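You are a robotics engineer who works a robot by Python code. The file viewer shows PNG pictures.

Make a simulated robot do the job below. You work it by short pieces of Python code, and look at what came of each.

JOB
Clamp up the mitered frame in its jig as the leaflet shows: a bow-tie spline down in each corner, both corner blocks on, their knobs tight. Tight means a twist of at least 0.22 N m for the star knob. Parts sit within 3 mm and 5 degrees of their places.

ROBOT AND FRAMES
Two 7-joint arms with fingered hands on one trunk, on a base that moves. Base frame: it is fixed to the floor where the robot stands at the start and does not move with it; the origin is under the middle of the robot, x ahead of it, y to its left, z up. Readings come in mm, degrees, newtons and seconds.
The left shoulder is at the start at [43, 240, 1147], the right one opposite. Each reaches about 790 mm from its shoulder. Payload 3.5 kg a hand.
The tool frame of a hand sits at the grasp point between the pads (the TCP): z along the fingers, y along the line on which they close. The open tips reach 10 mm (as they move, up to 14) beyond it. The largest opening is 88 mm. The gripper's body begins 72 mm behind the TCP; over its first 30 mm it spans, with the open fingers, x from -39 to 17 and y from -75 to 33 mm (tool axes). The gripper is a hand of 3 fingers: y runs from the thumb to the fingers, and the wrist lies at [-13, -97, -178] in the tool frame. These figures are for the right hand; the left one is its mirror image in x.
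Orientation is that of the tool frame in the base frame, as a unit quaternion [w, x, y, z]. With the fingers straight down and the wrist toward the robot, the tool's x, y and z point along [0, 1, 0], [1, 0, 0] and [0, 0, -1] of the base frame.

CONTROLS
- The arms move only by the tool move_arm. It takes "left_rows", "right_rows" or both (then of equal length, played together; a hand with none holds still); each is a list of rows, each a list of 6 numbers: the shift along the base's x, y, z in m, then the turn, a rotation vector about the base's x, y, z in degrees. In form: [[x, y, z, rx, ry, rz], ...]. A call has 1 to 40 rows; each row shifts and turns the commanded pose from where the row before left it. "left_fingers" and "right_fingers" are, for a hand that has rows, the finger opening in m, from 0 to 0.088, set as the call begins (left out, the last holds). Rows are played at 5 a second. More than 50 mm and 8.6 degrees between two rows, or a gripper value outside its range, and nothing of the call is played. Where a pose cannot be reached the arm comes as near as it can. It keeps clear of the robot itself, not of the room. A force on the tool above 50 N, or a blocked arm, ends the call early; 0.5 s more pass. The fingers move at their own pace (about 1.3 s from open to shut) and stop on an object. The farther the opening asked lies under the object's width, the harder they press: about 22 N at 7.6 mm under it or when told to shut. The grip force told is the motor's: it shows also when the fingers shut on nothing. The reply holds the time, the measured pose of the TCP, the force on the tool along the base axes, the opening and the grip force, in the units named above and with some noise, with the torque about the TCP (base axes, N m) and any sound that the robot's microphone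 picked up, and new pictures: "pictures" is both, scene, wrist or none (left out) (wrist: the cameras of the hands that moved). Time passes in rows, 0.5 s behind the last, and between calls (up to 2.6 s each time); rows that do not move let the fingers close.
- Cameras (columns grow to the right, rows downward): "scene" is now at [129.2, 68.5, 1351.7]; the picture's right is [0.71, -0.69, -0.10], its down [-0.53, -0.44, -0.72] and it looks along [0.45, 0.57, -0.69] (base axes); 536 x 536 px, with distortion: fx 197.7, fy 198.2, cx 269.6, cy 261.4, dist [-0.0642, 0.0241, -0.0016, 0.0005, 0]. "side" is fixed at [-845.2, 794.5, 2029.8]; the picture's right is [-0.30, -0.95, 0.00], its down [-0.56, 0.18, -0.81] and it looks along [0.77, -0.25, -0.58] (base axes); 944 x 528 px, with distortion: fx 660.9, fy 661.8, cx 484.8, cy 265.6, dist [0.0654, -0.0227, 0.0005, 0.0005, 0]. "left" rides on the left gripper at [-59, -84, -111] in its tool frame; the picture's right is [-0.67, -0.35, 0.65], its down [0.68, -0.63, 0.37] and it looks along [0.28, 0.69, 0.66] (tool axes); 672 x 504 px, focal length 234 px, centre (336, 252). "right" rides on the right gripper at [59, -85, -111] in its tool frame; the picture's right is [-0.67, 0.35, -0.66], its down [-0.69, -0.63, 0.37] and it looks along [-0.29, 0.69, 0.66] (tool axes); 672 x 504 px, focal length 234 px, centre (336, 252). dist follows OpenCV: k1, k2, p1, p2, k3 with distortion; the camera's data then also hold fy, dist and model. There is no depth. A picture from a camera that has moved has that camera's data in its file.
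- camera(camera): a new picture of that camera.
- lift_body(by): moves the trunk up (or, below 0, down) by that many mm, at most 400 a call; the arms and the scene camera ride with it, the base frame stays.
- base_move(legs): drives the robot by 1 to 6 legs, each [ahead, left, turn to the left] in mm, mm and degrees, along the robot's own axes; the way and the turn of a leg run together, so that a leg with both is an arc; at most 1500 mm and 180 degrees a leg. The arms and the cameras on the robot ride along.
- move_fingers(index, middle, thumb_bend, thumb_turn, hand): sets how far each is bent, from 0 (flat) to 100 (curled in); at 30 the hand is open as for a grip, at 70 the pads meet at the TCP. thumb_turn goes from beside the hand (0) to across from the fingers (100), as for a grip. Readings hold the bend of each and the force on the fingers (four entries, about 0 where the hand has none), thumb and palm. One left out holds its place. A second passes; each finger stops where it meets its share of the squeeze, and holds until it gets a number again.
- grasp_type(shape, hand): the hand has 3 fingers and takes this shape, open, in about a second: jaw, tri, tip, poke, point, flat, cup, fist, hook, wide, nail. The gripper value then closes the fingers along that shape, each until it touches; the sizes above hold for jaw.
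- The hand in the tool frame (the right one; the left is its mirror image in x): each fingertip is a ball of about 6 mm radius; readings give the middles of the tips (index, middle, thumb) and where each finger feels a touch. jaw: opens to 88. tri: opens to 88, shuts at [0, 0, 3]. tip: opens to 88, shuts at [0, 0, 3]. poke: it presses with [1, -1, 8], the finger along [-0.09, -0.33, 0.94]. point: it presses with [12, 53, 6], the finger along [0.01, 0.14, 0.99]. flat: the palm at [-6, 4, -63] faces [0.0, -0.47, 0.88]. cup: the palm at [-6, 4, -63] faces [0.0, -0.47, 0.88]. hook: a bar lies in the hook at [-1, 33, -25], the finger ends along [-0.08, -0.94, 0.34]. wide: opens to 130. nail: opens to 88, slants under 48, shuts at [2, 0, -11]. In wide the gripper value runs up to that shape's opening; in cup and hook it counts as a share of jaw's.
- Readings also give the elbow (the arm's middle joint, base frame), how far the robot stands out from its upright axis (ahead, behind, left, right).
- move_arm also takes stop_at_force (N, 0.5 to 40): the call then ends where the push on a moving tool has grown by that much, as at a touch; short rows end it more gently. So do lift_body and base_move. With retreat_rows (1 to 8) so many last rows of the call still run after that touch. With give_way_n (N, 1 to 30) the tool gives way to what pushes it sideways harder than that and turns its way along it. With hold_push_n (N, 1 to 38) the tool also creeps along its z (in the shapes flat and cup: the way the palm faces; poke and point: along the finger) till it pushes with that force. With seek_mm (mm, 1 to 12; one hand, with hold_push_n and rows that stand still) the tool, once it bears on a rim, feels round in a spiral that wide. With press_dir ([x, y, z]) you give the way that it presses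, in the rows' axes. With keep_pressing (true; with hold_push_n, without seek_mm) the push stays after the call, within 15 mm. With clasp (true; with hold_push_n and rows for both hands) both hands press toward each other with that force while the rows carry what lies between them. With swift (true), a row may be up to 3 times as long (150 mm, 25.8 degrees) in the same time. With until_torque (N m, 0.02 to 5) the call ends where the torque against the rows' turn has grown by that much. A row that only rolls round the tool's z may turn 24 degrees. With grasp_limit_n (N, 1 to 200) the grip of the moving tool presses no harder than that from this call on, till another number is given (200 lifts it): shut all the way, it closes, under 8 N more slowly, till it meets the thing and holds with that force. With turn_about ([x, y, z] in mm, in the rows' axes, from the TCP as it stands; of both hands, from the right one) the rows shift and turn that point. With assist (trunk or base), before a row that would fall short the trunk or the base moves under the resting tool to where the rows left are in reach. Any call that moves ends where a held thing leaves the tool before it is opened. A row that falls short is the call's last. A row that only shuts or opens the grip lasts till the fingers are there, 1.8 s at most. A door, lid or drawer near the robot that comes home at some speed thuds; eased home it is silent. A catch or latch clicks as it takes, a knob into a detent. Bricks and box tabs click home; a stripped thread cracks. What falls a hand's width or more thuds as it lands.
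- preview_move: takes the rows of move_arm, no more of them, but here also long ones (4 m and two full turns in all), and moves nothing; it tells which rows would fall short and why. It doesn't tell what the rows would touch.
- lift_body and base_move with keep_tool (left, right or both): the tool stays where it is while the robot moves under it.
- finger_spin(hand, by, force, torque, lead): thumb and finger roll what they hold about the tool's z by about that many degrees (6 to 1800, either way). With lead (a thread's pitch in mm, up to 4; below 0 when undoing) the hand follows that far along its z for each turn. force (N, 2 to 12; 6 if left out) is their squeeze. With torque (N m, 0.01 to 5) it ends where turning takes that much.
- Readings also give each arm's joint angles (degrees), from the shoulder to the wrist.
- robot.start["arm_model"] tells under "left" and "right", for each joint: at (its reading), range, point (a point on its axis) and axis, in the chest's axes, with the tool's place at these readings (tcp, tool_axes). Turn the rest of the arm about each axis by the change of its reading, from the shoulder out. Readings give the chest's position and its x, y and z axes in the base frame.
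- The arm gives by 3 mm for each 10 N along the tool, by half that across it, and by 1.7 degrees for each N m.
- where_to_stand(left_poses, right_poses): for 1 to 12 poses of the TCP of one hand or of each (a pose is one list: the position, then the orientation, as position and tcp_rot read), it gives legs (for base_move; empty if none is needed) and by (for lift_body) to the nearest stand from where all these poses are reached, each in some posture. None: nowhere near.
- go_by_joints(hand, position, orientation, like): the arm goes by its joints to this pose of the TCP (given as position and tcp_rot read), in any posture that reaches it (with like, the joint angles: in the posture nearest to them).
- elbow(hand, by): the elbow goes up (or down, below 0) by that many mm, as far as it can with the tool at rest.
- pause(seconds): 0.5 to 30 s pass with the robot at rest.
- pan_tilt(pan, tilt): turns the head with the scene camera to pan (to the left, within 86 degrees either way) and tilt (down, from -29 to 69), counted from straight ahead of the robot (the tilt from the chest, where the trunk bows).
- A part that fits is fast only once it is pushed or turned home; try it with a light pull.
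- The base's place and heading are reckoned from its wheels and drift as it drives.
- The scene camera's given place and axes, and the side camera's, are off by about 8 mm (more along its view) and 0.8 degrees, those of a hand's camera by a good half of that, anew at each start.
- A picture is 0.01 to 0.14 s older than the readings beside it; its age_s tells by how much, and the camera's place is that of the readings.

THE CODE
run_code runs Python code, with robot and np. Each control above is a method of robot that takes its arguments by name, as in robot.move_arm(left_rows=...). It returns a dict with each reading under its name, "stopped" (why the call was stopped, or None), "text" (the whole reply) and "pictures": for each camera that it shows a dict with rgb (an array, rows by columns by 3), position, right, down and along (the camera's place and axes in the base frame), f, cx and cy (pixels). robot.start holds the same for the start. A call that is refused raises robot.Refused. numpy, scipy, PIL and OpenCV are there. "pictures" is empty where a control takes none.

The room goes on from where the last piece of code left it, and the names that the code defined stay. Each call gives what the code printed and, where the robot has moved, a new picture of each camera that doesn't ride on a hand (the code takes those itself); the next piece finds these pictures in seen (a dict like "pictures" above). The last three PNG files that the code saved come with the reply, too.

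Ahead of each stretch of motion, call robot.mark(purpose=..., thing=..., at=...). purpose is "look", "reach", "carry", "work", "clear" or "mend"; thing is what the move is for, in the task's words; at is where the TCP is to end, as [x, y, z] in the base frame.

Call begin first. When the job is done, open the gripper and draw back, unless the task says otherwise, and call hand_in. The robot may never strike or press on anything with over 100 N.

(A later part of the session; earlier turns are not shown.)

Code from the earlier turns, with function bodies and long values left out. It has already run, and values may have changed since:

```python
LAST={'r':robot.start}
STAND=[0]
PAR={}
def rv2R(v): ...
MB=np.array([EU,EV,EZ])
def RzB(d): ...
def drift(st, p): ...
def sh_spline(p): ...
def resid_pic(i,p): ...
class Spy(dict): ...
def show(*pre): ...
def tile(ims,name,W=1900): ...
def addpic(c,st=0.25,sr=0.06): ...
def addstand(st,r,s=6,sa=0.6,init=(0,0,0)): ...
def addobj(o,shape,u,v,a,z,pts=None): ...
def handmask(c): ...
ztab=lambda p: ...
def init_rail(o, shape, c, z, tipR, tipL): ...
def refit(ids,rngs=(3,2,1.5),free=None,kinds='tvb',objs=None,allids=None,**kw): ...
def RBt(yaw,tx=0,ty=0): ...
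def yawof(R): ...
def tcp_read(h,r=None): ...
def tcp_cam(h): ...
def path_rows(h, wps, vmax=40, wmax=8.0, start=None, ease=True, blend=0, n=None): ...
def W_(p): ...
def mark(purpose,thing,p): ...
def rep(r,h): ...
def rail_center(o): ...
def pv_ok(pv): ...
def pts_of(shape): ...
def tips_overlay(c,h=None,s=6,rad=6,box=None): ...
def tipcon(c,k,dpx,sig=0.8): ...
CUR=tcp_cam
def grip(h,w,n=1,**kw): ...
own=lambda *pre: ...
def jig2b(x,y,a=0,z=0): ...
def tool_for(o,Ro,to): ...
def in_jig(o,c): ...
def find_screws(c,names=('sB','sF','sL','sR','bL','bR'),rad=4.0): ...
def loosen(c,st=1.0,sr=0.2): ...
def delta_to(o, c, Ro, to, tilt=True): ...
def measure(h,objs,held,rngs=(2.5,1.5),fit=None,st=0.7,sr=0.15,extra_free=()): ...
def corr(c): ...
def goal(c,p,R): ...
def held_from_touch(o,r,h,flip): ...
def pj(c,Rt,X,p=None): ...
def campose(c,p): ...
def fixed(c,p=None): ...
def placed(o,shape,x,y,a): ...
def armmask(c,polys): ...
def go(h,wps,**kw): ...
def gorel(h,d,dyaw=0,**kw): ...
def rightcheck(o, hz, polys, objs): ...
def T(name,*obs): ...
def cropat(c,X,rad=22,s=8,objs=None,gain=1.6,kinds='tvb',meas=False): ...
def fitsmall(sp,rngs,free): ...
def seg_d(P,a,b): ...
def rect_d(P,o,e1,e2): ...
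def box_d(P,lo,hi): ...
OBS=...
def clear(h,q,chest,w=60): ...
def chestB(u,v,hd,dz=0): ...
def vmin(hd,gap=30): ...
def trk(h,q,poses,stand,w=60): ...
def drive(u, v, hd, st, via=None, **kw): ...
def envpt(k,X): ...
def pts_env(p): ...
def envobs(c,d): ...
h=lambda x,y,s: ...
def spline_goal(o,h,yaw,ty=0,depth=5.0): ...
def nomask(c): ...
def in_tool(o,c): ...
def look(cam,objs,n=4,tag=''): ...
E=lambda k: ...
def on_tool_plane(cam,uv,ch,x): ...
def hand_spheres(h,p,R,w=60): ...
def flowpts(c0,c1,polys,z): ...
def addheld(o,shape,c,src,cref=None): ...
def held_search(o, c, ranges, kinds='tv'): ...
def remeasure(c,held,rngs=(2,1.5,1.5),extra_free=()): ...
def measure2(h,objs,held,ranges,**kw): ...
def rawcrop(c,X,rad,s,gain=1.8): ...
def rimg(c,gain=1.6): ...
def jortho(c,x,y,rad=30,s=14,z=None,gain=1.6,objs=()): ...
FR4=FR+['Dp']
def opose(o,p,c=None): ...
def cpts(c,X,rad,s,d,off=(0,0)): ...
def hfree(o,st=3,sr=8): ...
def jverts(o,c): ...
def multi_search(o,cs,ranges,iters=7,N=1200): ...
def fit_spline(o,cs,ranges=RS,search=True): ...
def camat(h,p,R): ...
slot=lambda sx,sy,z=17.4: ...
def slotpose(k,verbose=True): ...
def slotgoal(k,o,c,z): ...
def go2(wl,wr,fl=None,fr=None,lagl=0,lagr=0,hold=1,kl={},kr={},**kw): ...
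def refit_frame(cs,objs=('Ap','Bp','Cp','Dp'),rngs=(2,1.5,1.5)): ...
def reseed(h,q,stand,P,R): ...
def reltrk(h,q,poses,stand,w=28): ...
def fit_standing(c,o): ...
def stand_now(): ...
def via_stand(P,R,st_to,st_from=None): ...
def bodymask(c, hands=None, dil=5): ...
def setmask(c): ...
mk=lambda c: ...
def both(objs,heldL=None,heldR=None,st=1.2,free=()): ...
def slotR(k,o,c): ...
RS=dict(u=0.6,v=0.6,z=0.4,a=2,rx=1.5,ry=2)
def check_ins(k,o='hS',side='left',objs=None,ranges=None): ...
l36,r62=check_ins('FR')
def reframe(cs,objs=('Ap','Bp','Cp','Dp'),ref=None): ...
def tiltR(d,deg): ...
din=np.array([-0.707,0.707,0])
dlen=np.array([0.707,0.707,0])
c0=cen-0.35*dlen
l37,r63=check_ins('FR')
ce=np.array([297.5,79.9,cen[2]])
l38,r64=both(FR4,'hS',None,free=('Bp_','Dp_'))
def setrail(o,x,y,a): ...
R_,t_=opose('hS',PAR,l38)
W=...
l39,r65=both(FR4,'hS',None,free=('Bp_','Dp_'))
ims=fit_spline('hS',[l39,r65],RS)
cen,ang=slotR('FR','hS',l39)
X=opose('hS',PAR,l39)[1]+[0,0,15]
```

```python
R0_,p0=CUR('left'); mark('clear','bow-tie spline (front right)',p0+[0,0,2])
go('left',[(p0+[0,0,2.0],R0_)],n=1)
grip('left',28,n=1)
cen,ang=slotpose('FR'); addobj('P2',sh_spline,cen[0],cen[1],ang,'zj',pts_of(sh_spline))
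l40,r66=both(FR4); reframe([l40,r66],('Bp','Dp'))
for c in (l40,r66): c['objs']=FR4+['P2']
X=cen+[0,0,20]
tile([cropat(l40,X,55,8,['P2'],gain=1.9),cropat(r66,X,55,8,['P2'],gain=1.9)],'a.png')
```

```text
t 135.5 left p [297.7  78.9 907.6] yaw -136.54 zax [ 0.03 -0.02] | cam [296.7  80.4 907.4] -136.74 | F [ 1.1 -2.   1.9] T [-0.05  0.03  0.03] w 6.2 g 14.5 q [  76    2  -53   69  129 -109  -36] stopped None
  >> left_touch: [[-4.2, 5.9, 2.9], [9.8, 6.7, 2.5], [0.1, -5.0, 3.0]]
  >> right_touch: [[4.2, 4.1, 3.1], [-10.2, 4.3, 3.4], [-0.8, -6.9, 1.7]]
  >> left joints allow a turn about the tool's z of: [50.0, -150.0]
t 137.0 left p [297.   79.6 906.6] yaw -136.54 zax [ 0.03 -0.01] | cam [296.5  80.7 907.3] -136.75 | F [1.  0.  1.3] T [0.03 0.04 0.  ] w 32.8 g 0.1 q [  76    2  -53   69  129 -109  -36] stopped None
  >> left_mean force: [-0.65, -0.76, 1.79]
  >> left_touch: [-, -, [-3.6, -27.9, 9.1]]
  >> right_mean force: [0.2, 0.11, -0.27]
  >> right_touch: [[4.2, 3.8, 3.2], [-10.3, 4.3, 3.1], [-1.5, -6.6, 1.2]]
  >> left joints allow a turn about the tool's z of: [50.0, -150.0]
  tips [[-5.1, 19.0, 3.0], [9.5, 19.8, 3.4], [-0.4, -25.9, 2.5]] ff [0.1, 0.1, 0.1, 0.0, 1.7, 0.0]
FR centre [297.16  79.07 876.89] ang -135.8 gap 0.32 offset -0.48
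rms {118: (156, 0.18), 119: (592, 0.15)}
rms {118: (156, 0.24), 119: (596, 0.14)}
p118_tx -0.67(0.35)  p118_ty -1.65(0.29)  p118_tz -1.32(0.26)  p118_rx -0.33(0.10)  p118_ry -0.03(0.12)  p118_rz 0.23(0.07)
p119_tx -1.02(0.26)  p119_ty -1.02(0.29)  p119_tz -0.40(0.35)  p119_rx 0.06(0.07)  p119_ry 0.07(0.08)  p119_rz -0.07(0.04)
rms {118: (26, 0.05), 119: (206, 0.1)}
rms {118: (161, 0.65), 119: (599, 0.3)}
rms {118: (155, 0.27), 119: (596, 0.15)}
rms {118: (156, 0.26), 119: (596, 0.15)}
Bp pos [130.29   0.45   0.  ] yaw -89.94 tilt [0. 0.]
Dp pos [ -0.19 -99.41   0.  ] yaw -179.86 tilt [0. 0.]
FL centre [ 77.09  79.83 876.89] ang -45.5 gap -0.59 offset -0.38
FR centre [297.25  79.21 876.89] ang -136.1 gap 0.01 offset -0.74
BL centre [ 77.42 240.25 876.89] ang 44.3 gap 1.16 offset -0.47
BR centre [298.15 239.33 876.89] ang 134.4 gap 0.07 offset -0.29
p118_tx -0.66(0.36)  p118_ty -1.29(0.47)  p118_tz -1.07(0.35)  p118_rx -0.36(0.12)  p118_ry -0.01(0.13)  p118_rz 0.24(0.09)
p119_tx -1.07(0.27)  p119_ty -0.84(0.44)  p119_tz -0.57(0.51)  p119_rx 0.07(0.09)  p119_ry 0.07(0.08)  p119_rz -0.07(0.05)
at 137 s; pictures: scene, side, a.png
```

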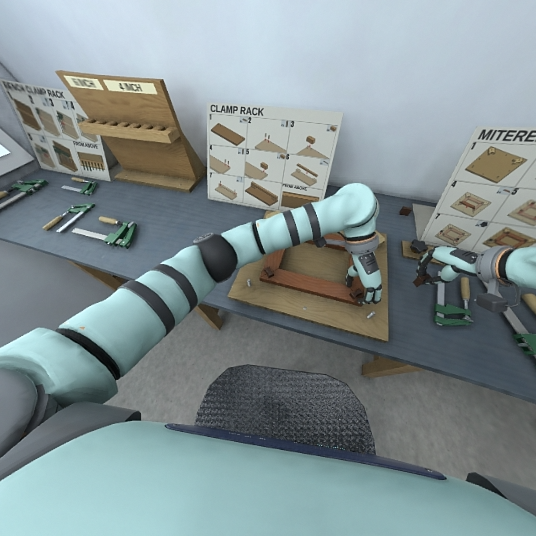

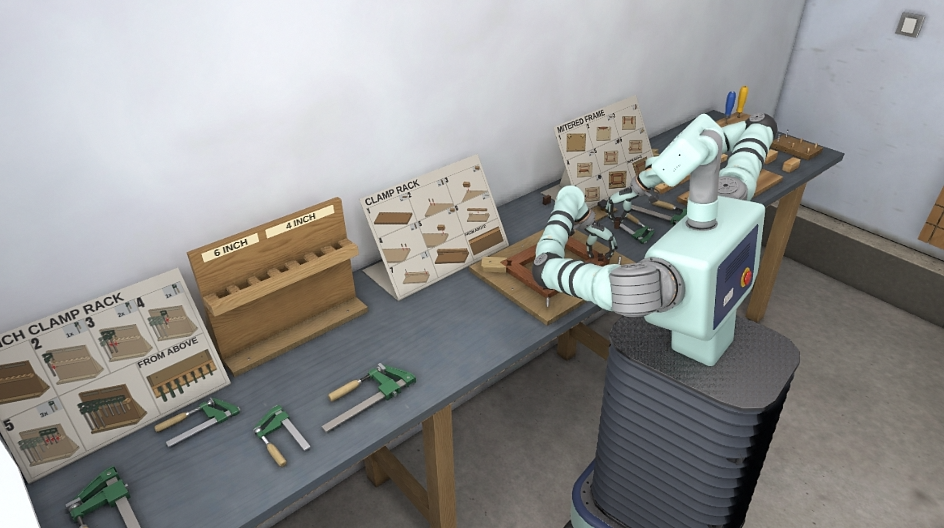

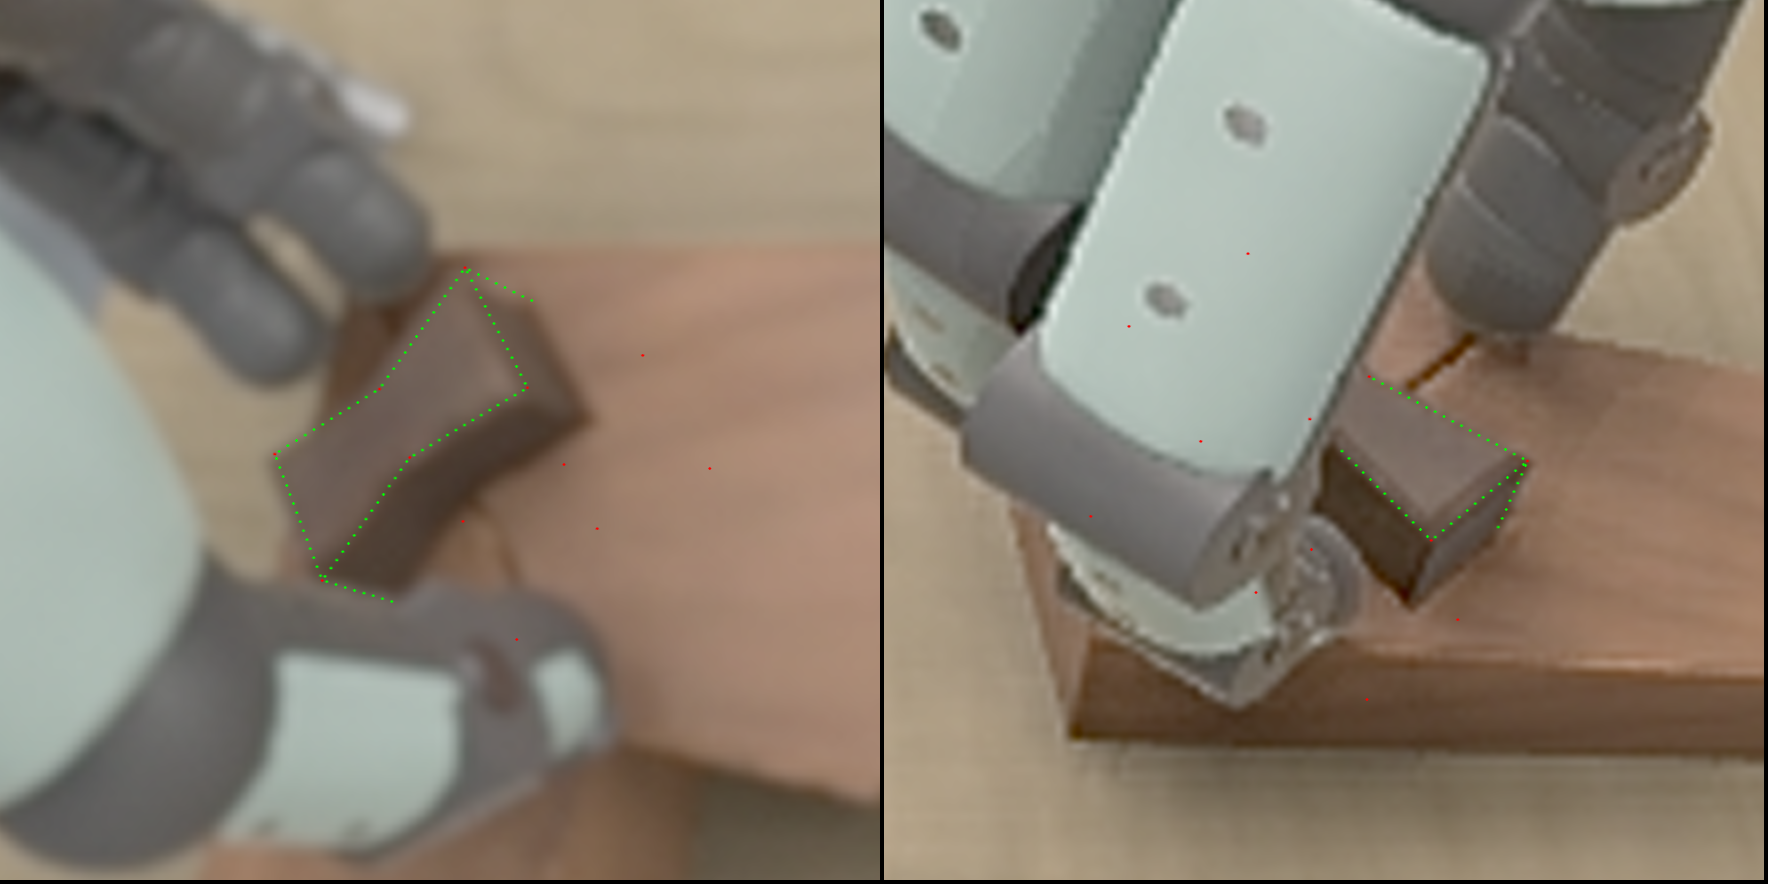

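```python
def rowposes(h,rows):
    R,p=CUR(h); D,d=drift(STAND[0],PAR); out=[]
    for r in rows:
        p=p+D@MB@np.array(r[:3])*1000; R=rv2R(D@MB@np.radians(r[3:]))@R; out.append((p,R))
    return out
def sim2(wl,wr,lagl=0,lagr=0,kl={},kr={},wid=30):
    a=[[0.]*6]*lagl+path_rows('left',wl,**kl); b=[[0.]*6]*lagr+path_rows('right',wr,**kr); n=max(len(a),len(b)); a+=[[0.]*6]*(n-len(a)); b+=[[0.]*6]*(n-len(b))
    out=[]; obs=1e9
    for (pl,Rl),(pr,Rr) in zip(rowposes('left',a),rowposes('right',b)):
        P,r=hand_spheres('left',pl,Rl,wid); Q,s=hand_spheres('right',pr,Rr,wid)
        out.append(int((np.linalg.norm(P[:,None]-Q[None],axis=2)-r[:,None]-s[None]).min()))
        obs=min(obs,min(float((fn(X)-x).min()) for fn in OBS.values() for X,x in ((P,r),(Q,s))))
    print('rows',n,'hand gap',out,'obstacles',round(obs),'end',pl.round(0),pr.round(0))
r66['objs']=FR4+['hS2']; r66['ref']={}
ims=fit_spline('hS2',[nomask(r66)],dict(u=1,v=1,z=0.5,a=3,rx=2,ry=3)); tile(ims,'a.png')
c,Rt=camat('left',np.array([-55,200,932.]),RBt(-35)); print([pj(c,Rt,slot(*s)).round(0) for s in [(-1,1),(-1,1,47),(1,1),(-1,-1)]])
dout=np.array([-0.707,0.707,0])
cen,ang=slotR('BL','hS2',r66); print(cen,ang)
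g,Rg=delta_to('hS2',r66,tiltR(dout,6)@RzB(ang),cen-1.0*dout+[0,0,17.4+6])
R0_,p0=CUR('left'); Rr,pr=CUR('right')
wl=[(p0+[0,0,40],R0_,18),(np.array([-55,200,948.]),RBt(-38),44),(np.array([-55,200,934.]),RBt(-35),10)]
wr=[(g+[30,-10,26],Rg,40),(g,Rg,12)]
K=dict(lagr=6,kl=dict(blend=22,vmax=46),kr=dict(blend=14))
sim2(wl,wr,**K)
```

```text
search 3.69
hS2_u -1.89(0.39)  hS2_v -3.63(0.48)  hS2_z 23.81(0.62)  hS2_a -0.50(1.08)  hS2_rx 3.32(0.94)  hS2_ry -0.14(0.71)
  in jig: pos [245.48 -26.54  48.23] yaw -145.24 tilt [-1.67  2.54]
[array([380., 170.]), array([363., 151.]), array([441.,   8.]), array([634., 130.])]
[ 77.42 240.25 876.89] -135.66251498463848
rows 19 hand gap [96, 98, 112, 129, 145, 166, 172, 160, 143, 131, 123, 121, 119, 112, 106, 93, 78, 71, 68] obstacles 83 end [-55. 200. 934.] [ 75. 242. 924.]
at 137 s; pictures: a.png
```

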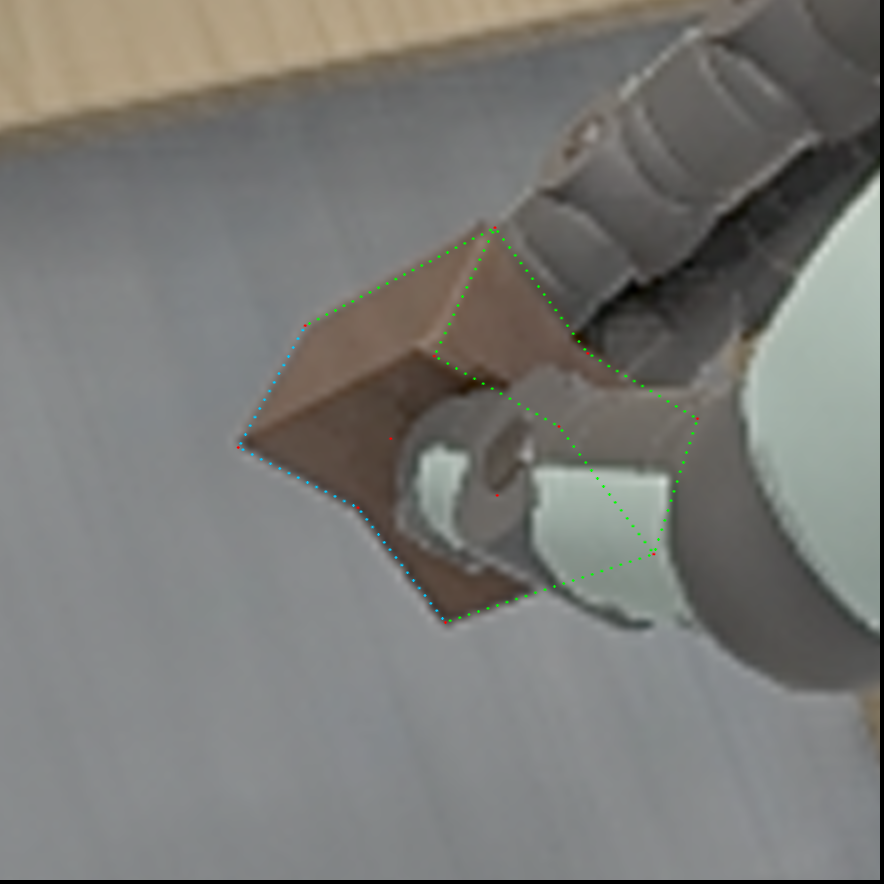

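```python
mark('carry','bow-tie spline (back left)',g)
go2(wl,wr,**K)
FR4=['jig','Ap','Bp','Cp','Dp']
l41,r67=both(FR4,None,'hS2'); reframe([r67,l41],('Ap','Cp','Dp'))
ims=fit_spline('hS2',[r67,l41],dict(u=1,v=1,z=0.5,a=3,rx=2,ry=3)); cen,ang=slotR('BL','hS2',r67); print('off',(opose('hS2',PAR,r67)[1]-cen).round(2),ang)
X=opose('hS2',PAR,r67)[1]+[0,0,5]; tile([cropat(r67,X,55,8,['hS2','Ap','Cp'],gain=1.9),cropat(l41,X,36,12,['hS2','Ap','Cp'],gain=1.9),rawcrop(r67,X,55,8),rawcrop(l41,X,36,12)],'a.png')
```

```text
t 142.0 left p [-54.  199.1 931.9] yaw -35.25 zax [-0.  0.] | cam [-53.5 200.3 932.4] -35.29 | F [-1.1  0.3  0.5] T [-0.02  0.01  0.  ] w 30.0 g 0.1 q [ 54  54 -35 103  92 -80  26] stopped None
  >> right_touch: [[3.7, 4.6, 2.7], [-10.0, 3.4, 3.0], [0.2, -6.8, 1.5]]
  >> left joints allow a turn about the tool's z of: [100.0, -100.0]
  >> right joints allow a turn about the tool's z of: [100.0, -10.0]
t 142.0 right p [ 75.6 242.4 924.7] yaw 43.70 zax [ 0.04 -0.04] | cam [ 75.3 242.6 923.9] 43.67 | F [0.6 0.2 0.1] T [-0.03  0.   -0.01] w 5.5 g 13.7 q [ 102   33  -94   84 -121   54 -144] stopped None
  >> right_touch: [[3.7, 4.6, 2.7], [-10.0, 3.4, 3.0], [0.2, -6.8, 1.5]]
  >> left joints allow a turn about the tool's z of: [100.0, -100.0]
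  >> right joints allow a turn about the tool's z of: [100.0, -10.0]
rms {120: (697, 0.41), 121: (287, 0.35)}
rms {120: (690, 0.39), 121: (290, 0.44)}
p120_tx -1.98(0.17)  p120_ty -2.20(0.24)  p120_tz -1.12(0.19)  p120_rx 0.20(0.06)  p120_ry 0.01(0.04)  p120_rz 0.23(0.03)
p121_tx -1.60(0.24)  p121_ty -1.00(0.30)  p121_tz 1.49(0.24)  p121_rx -0.18(0.10)  p121_ry 0.22(0.08)  p121_rz 0.30(0.04)
rms {121: (97, 0.2), 120: (200, 0.34)}
rms {121: (293, 0.29), 120: (717, 0.35)}
rms {121: (294, 0.22), 120: (701, 0.29)}
rms {121: (294, 0.23), 120: (702, 0.29)}
Ap pos [  1.17 100.98   0.  ] yaw 0.05 tilt [0. 0.]
Cp pos [-129.37    0.26    0.  ] yaw 90.38 tilt [0. 0.]
Dp pos [   0.84 -100.07    0.  ] yaw 179.93 tilt [0. 0.]
FL centre [ 78.04  79.76 876.89] ang -45.7 gap -0.08 offset -0.43
FR centre [297.8   78.66 876.89] ang -134.2 gap -0.01 offset 0.80
BL centre [ 78.38 240.34 876.89] ang 44.4 gap 1.00 offset -0.44
BR centre [298.6  239.48 876.89] ang 133.3 gap -0.35 offset -1.14
p121_tx -1.33(0.32)  p121_ty -0.89(0.33)  p121_tz 1.37(0.24)  p121_rx -0.15(0.10)  p121_ry 0.26(0.09)  p121_rz 0.24(0.05)
p120_tx -2.19(0.16)  p120_ty -1.77(0.38)  p120_tz 0.40(0.31)  p120_rx -0.08(0.08)  p120_ry 0.02(0.05)  p120_rz 0.17(0.04)
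search 2.91
hS2_u -1.70(0.31)  hS2_v -3.03(0.31)  hS2_z 25.21(0.35)  hS2_a 2.49(1.13)  hS2_rx 4.37(1.06)  hS2_ry 0.78(0.68)
  in jig: pos [-110.55   79.84   23.2 ] yaw -138.36 tilt [-4.48  5.82]
off [-1.11 -0.88 23.2 ] -135.6238475950162
at 142 s; pictures: scene, side, a.png
```

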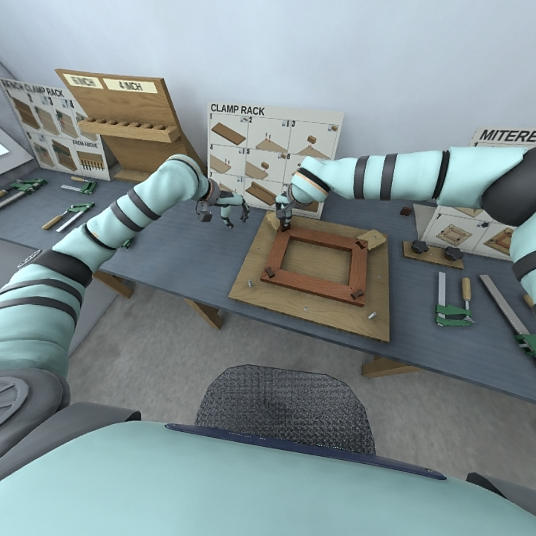

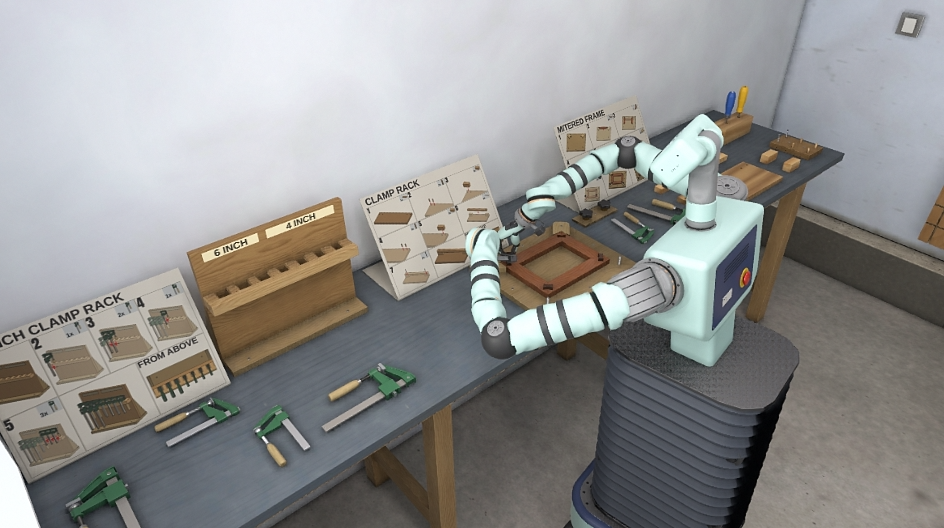

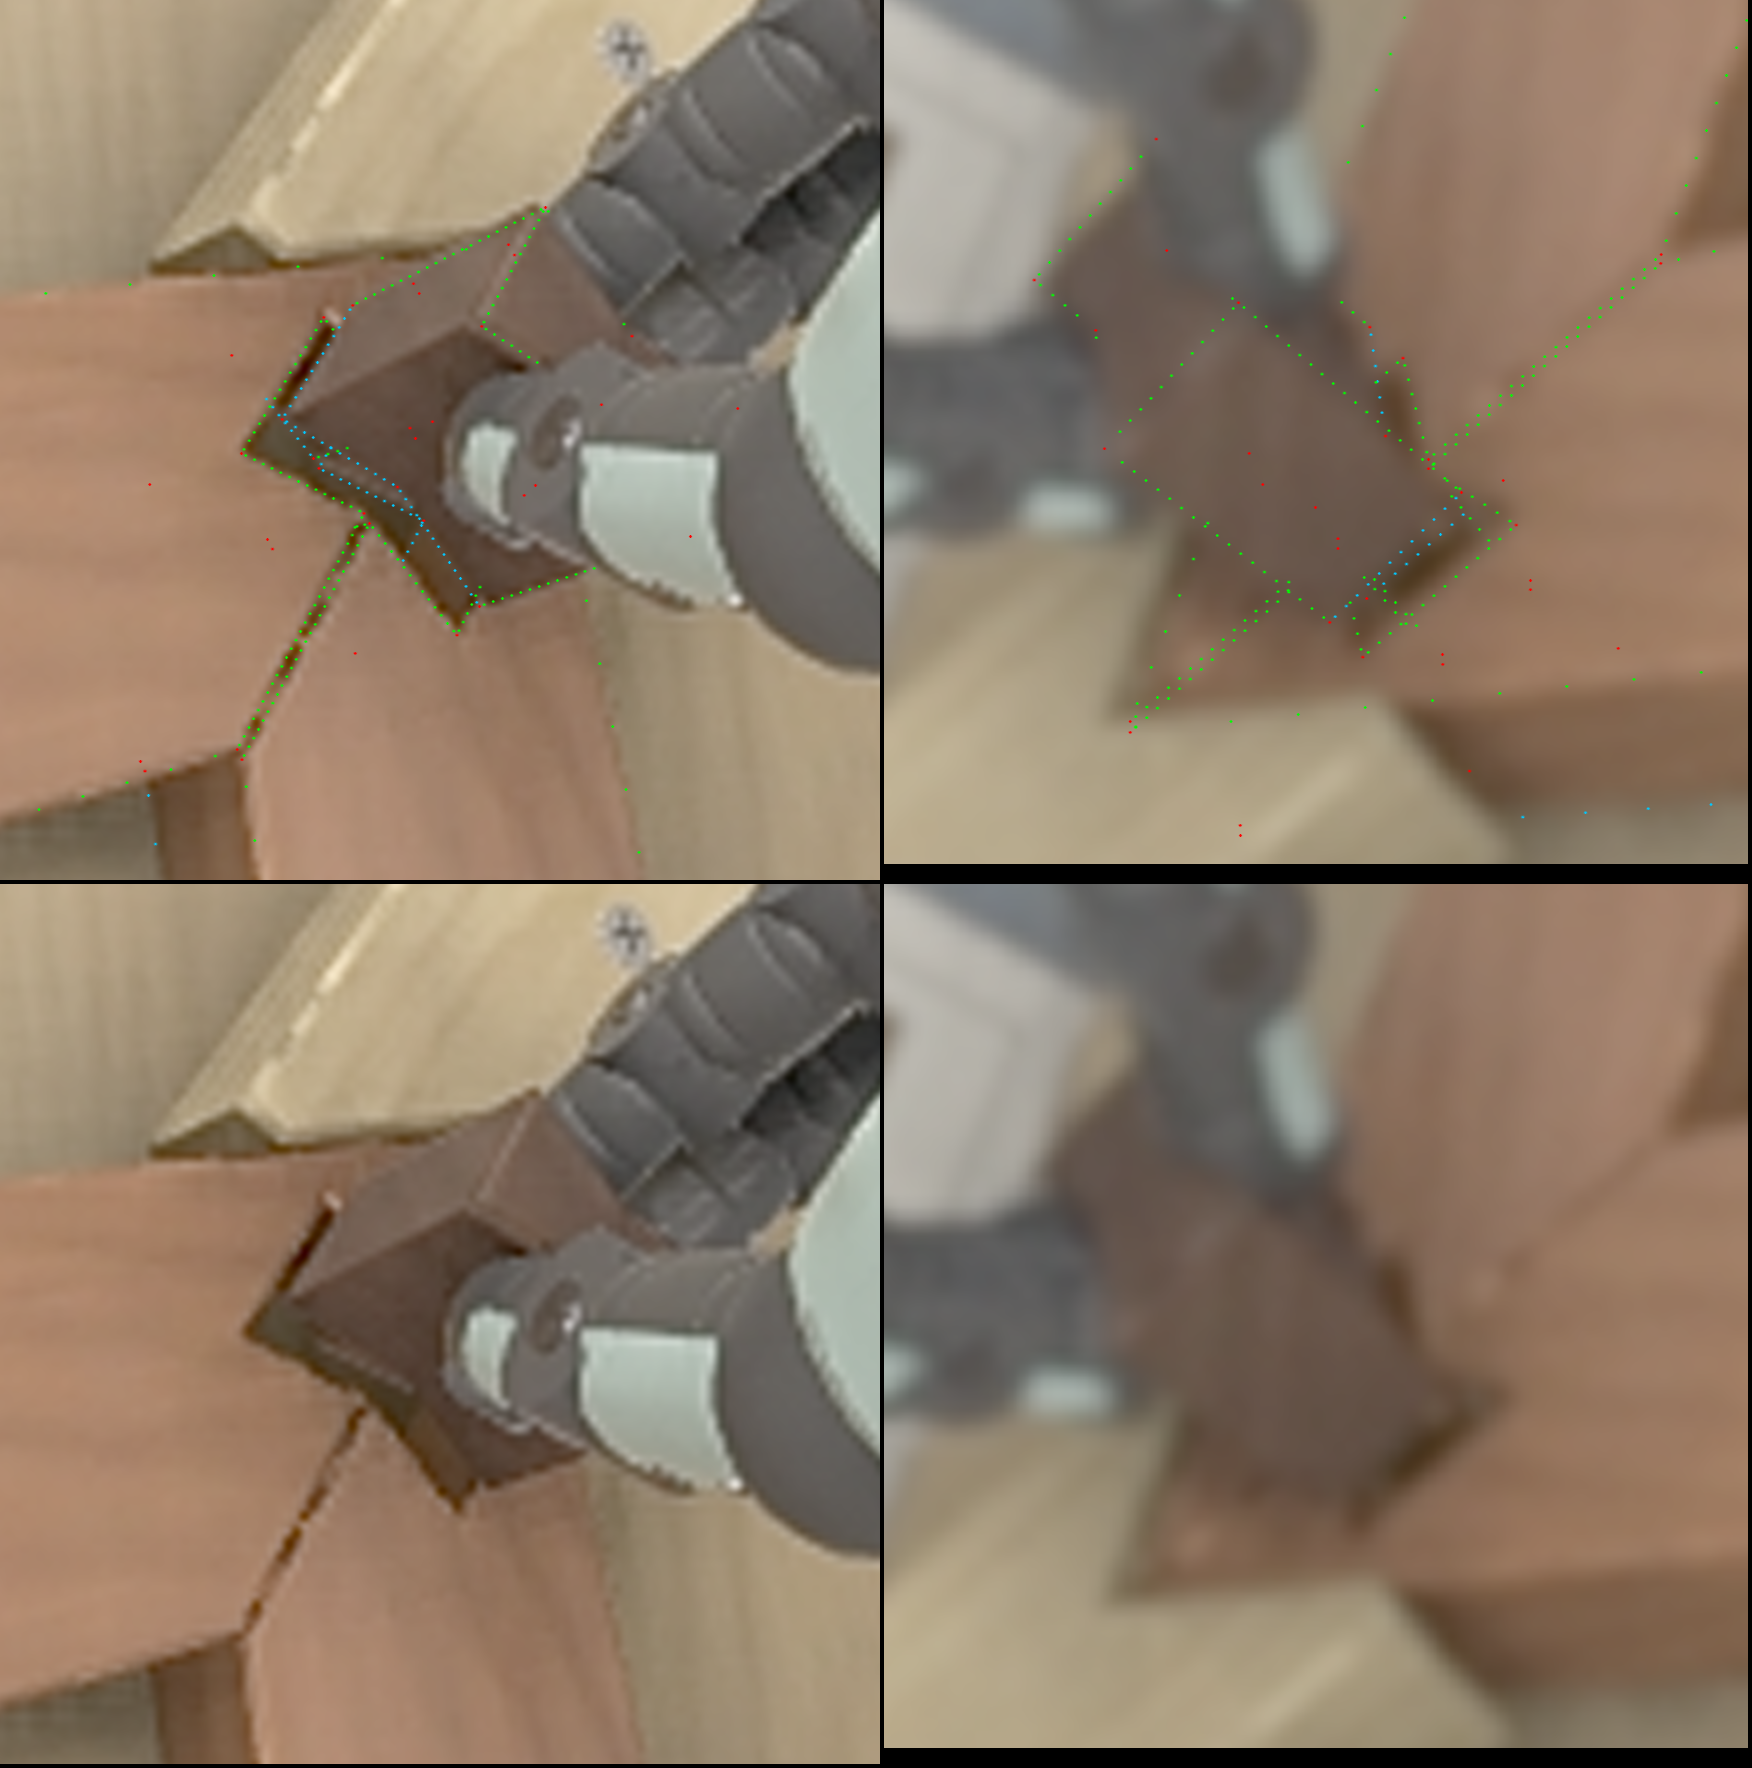

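```python
g,Rg=delta_to('hS2',r67,tiltR(dout,7)@RzB(ang),cen-0.9*dout+[0,0,18.3]); print((g-CUR('right')[1]).round(2))
go('right',[(g,Rg)],n=2,hold=1)
def check2(k,o,side,rails):
    l,r=both(FR4,o if side=='left' else None,o if side=='right' else None)
    cs=[l,r] if side=='left' else [r,l]
    refit_frame(cs,rails)
    fit_spline(o,cs,RS); cen,ang=slotR(k,o,cs[0]); d=opose(o,PAR,cs[0])[1]-cen; a=np.radians(ang)
    print('off',d.round(2),'lengthwise %.2f across(+y local) %.2f'%(d@[np.cos(a),np.sin(a),0],d@[-np.sin(a),np.cos(a),0]),'slot ang',round(ang,1))
    X=opose(o,PAR,cs[0])[1]+[0,0,5]; LAST['X']=X
    tile([cropat(cs[0],X,55,8,[o]+list(rails),gain=1.9),cropat(cs[1],X,36,12,[o]+list(rails),gain=1.9),rawcrop(cs[0],X,55,8),rawcrop(cs[1],X,36,12)],'a.png'); return cs
r68,l42=check2('BL','hS2','right',('Ap','Cp'))
```

```text
[ 1.57 -0.27 -4.9 ]
t 142.8 right p [ 77.1 243.  920.2] yaw 46.72 zax [ 0.04 -0.02] | cam [ 76.9 241.4 919.8] 46.87 | F [-0.3 -0.1 -0.1] T [0.03 0.02 0.  ] w 5.6 g 14.0 q [ 101   34  -94   85 -121   52 -147] stopped None
  >> right_touch: [[3.9, 3.9, 3.0], [-10.6, 4.5, 3.4], [0.1, -7.6, 2.1]]
  >> right joints allow a turn about the tool's z of: [110.0, -10.0]
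rms {122: (699, 0.31), 123: (279, 0.24)}
rms {122: (692, 0.3), 123: (278, 0.27)}
p122_tx -2.10(0.16)  p122_ty -1.78(0.24)  p122_tz 0.35(0.18)  p122_rx -0.10(0.06)  p122_ry 0.02(0.04)  p122_rz 0.17(0.03)
p123_tx -1.38(0.21)  p123_ty 0.38(0.29)  p123_tz 0.36(0.22)  p123_rx -0.01(0.09)  p123_ry 0.30(0.08)  p123_rz 0.07(0.04)
rms {123: (277, 0.24), 122: (688, 0.28)}
rms {123: (278, 0.24), 122: (690, 0.28)}
Ap pos [  1.25 100.87   0.  ] yaw 0.11 tilt [0. 0.]
Cp pos [-129.37    0.36    0.  ] yaw 90.44 tilt [0. 0.]
FL centre [ 78.08  79.82 876.89] ang -45.8 gap -0.06 offset -0.58
FR centre [297.8   78.66 876.89] ang -134.2 gap -0.01 offset 0.80
BL centre [ 78.39 240.29 876.89] ang 43.9 gap 0.90 offset -0.81
BR centre [298.65 239.48 876.89] ang 133.2 gap -0.42 offset -1.22
search 3.54
hS2_u -1.86(0.28)  hS2_v -3.30(0.31)  hS2_z 25.89(0.32)  hS2_a 4.59(0.92)  hS2_rx 4.72(0.91)  hS2_ry -0.86(0.69)
  in jig: pos [-108.44   80.55   17.7 ] yaw -137.29 tilt [-6.03  3.82]
off [ 0.99 -0.13 17.7 ] lengthwise -0.62 across(+y local) 0.78 slot ang -136.1
at 143 s; pictures: scene, side, a.png
```

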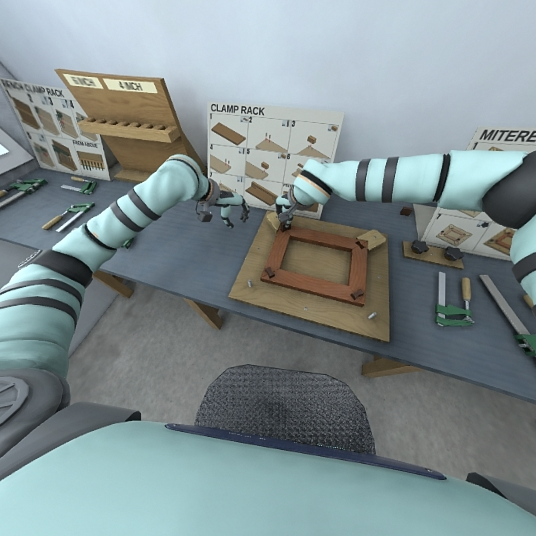

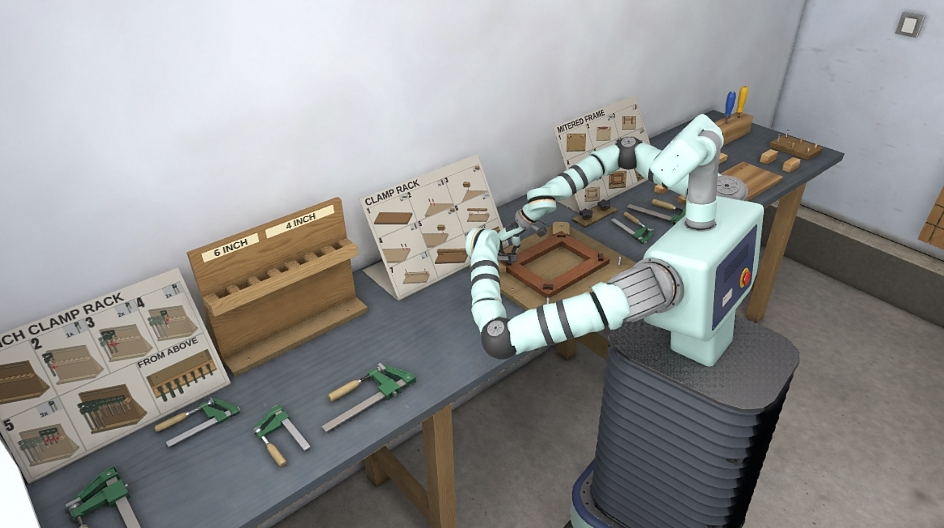

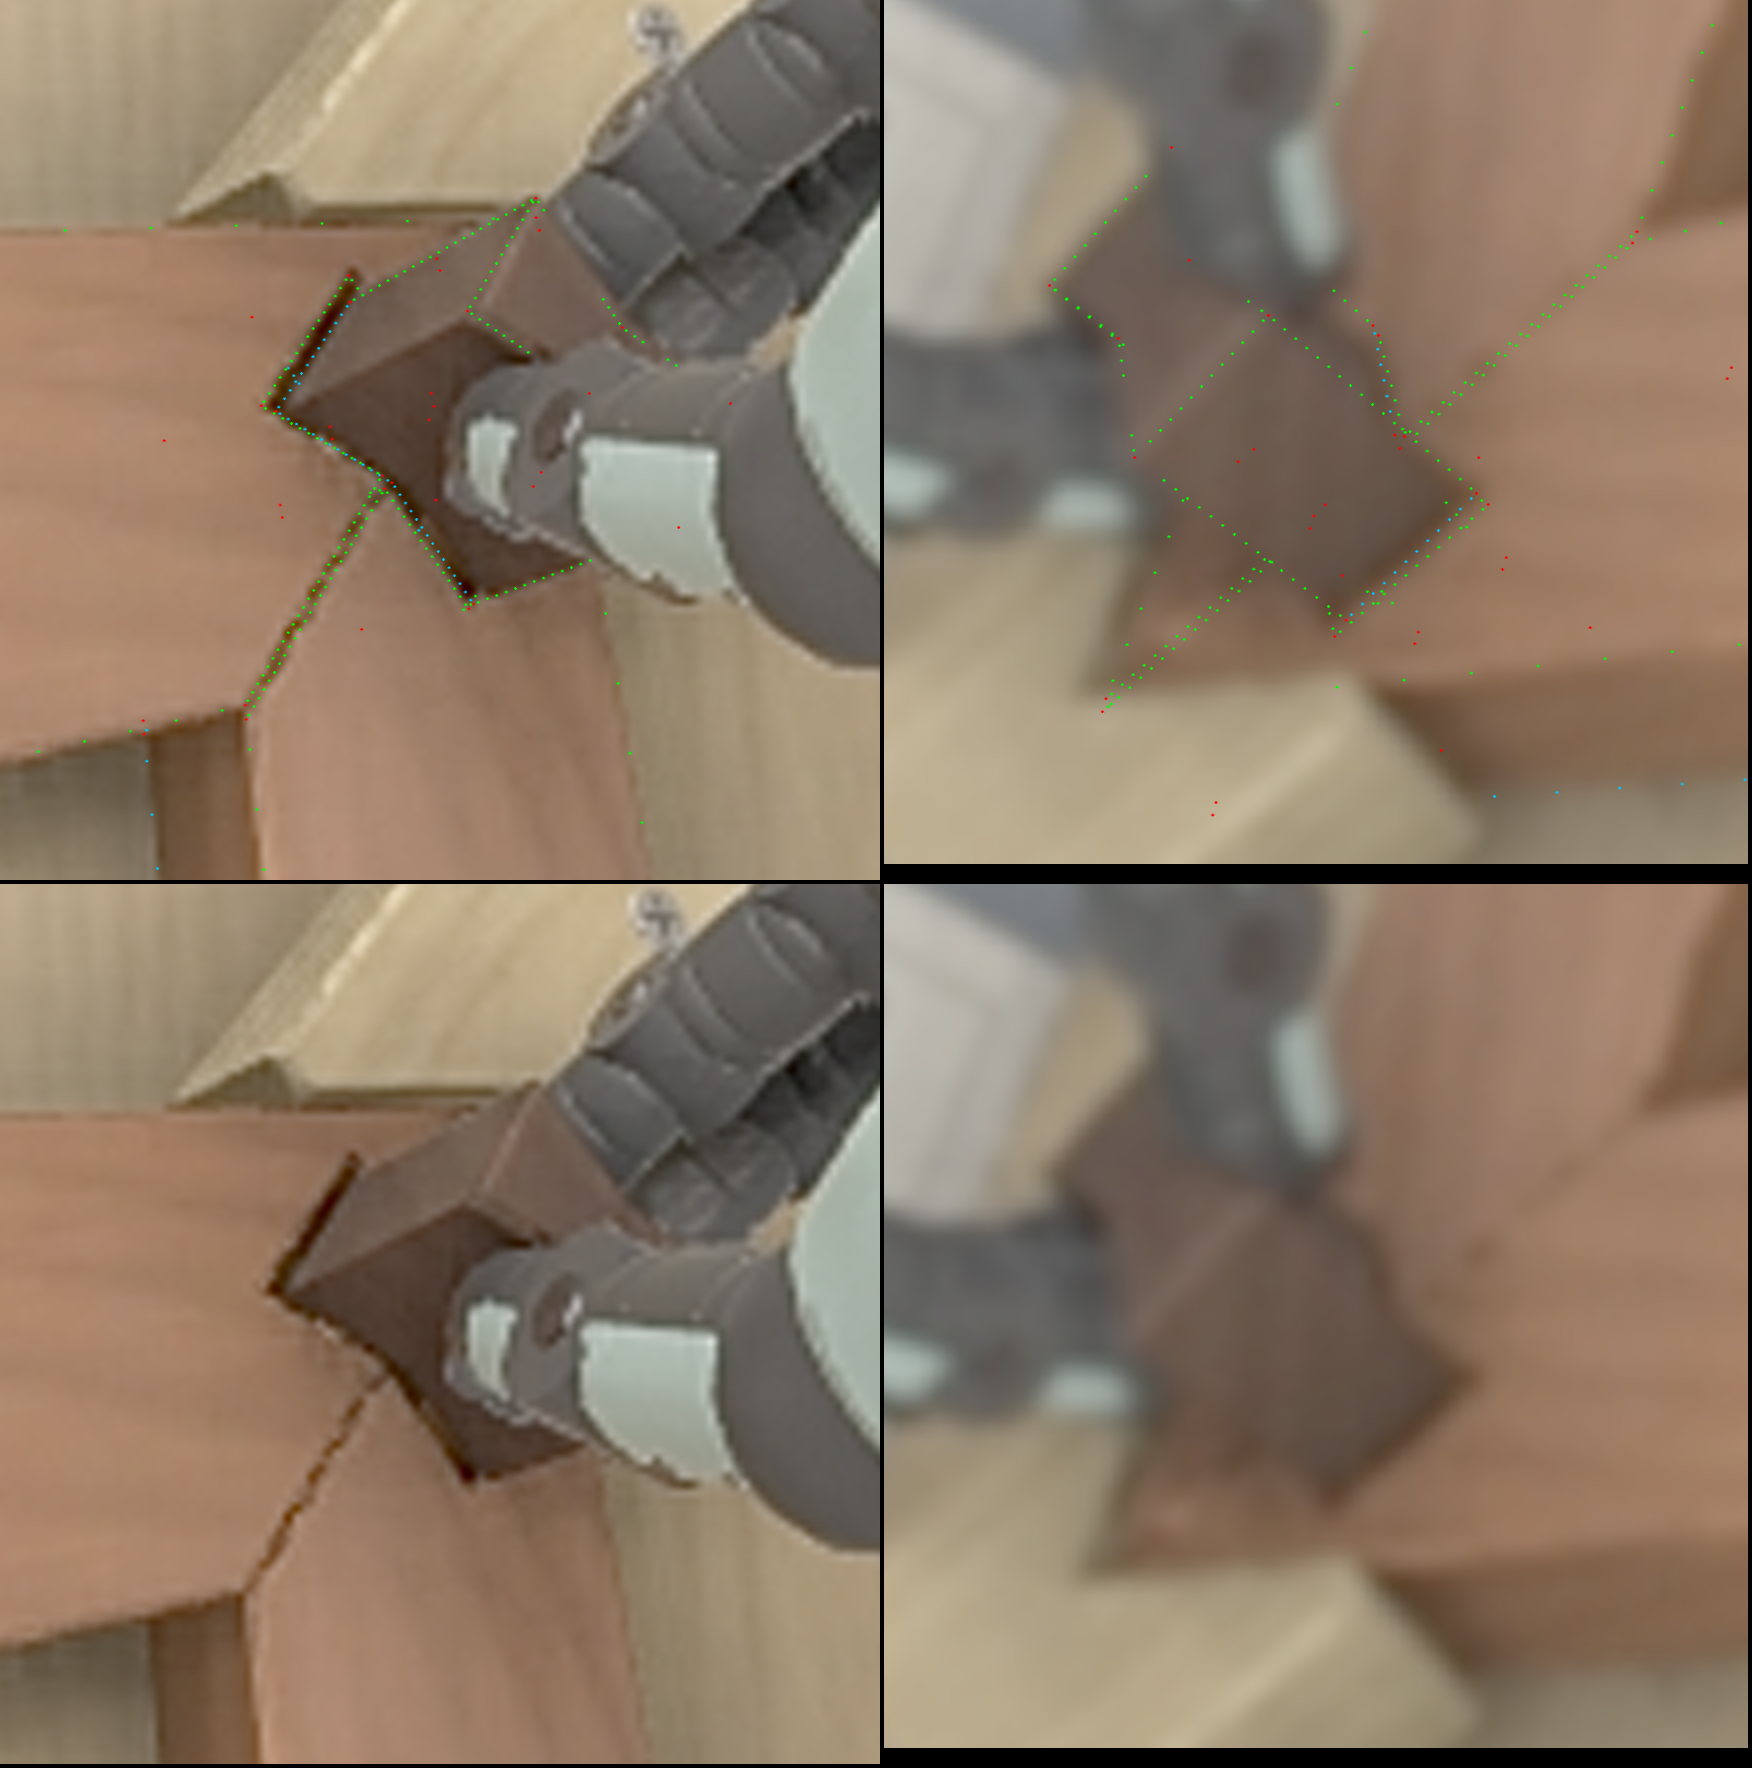

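```python
cen,ang=slotR('BL','hS2',r68); R_,t_=opose('hS2',PAR,r68); dlen=np.array([0.707,0.707,0]); zt=t_[2]-cen[2]
c1=t_-0.5*dlen; c1[2]=cen[2]
W=[(7,c1+[0,0,17.0],1.0),(7,c1+2.0*dout+[0,0,15.9],1.1),(2.5,c1+2.3*dout+[0,0,13.0],1.5),(1.0,c1+2.1*dout+[0,0,8.5],2.5)]
W=[delta_to('hS2',r68,tiltR(dout,a)@RzB(ang-0.6),p)+(v,) for a,p,v in W]
mark('carry','bow-tie spline (back left)',W[-1][0])
go('right',W,ease=False,hold=1,stop_at_force=4)
r69,l43=check2('BL','hS2','right',('Ap','Cp'))
```

```text
t 144.5 right p [ 76.2 242.8 910.7] yaw 47.75 zax [-0.06  0.03] | cam [ 76.  240.7 911. ] 47.78 | F [ 0.6 -0.2  0.8] T [-0.   -0.01 -0.02] w 5.7 g 14.1 q [  98   36  -93   89 -130   46 -138] stopped None
  >> right_touch: [[4.0, 4.1, 3.6], [-9.6, 3.6, 1.7], [-0.6, -7.4, 3.0]]
  >> right joints allow a turn about the tool's z of: [120.0, -10.0]
rms {124: (667, 0.28), 125: (250, 0.3)}
rms {124: (665, 0.28), 125: (256, 0.26)}
p124_tx -2.15(0.16)  p124_ty -1.05(0.26)  p124_tz 1.06(0.19)  p124_rx -0.30(0.06)  p124_ry 0.00(0.04)  p124_rz 0.10(0.04)
p125_tx 0.60(0.19)  p125_ty -0.51(0.32)  p125_tz 1.31(0.24)  p125_rx -0.29(0.10)  p125_ry 0.36(0.09)  p125_rz 0.26(0.04)
rms {125: (254, 0.2), 124: (668, 0.29)}
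rms {125: (256, 0.2), 124: (668, 0.29)}
Ap pos [  0.25 100.71   0.  ] yaw 0.15 tilt [0. 0.]
Cp pos [-129.69    0.25    0.  ] yaw 90.30 tilt [0. 0.]
FL centre [ 77.82  79.75 876.89] ang -45.3 gap 0.20 offset -0.11
FR centre [297.8   78.66 876.89] ang -134.2 gap -0.01 offset 0.80
BL centre [ 77.83 240.1  876.89] ang 44.6 gap 0.23 offset -0.26
BR centre [298.16 239.44 876.89] ang 134.2 gap 0.22 offset -0.46
search 3.17
hS2_u -2.84(0.43)  hS2_v -2.79(0.49)  hS2_z 25.67(0.36)  hS2_a 1.95(1.27)  hS2_rx 5.12(1.23)  hS2_ry -3.24(0.94)
  in jig: pos [-110.3    80.91    8.91] yaw -133.74 tilt [-2.4  -0.54]
off [-0.31  0.43  8.91] lengthwise -0.08 across(+y local) -0.53 slot ang -135.4
at 145 s; pictures: scene, side, a.png
```

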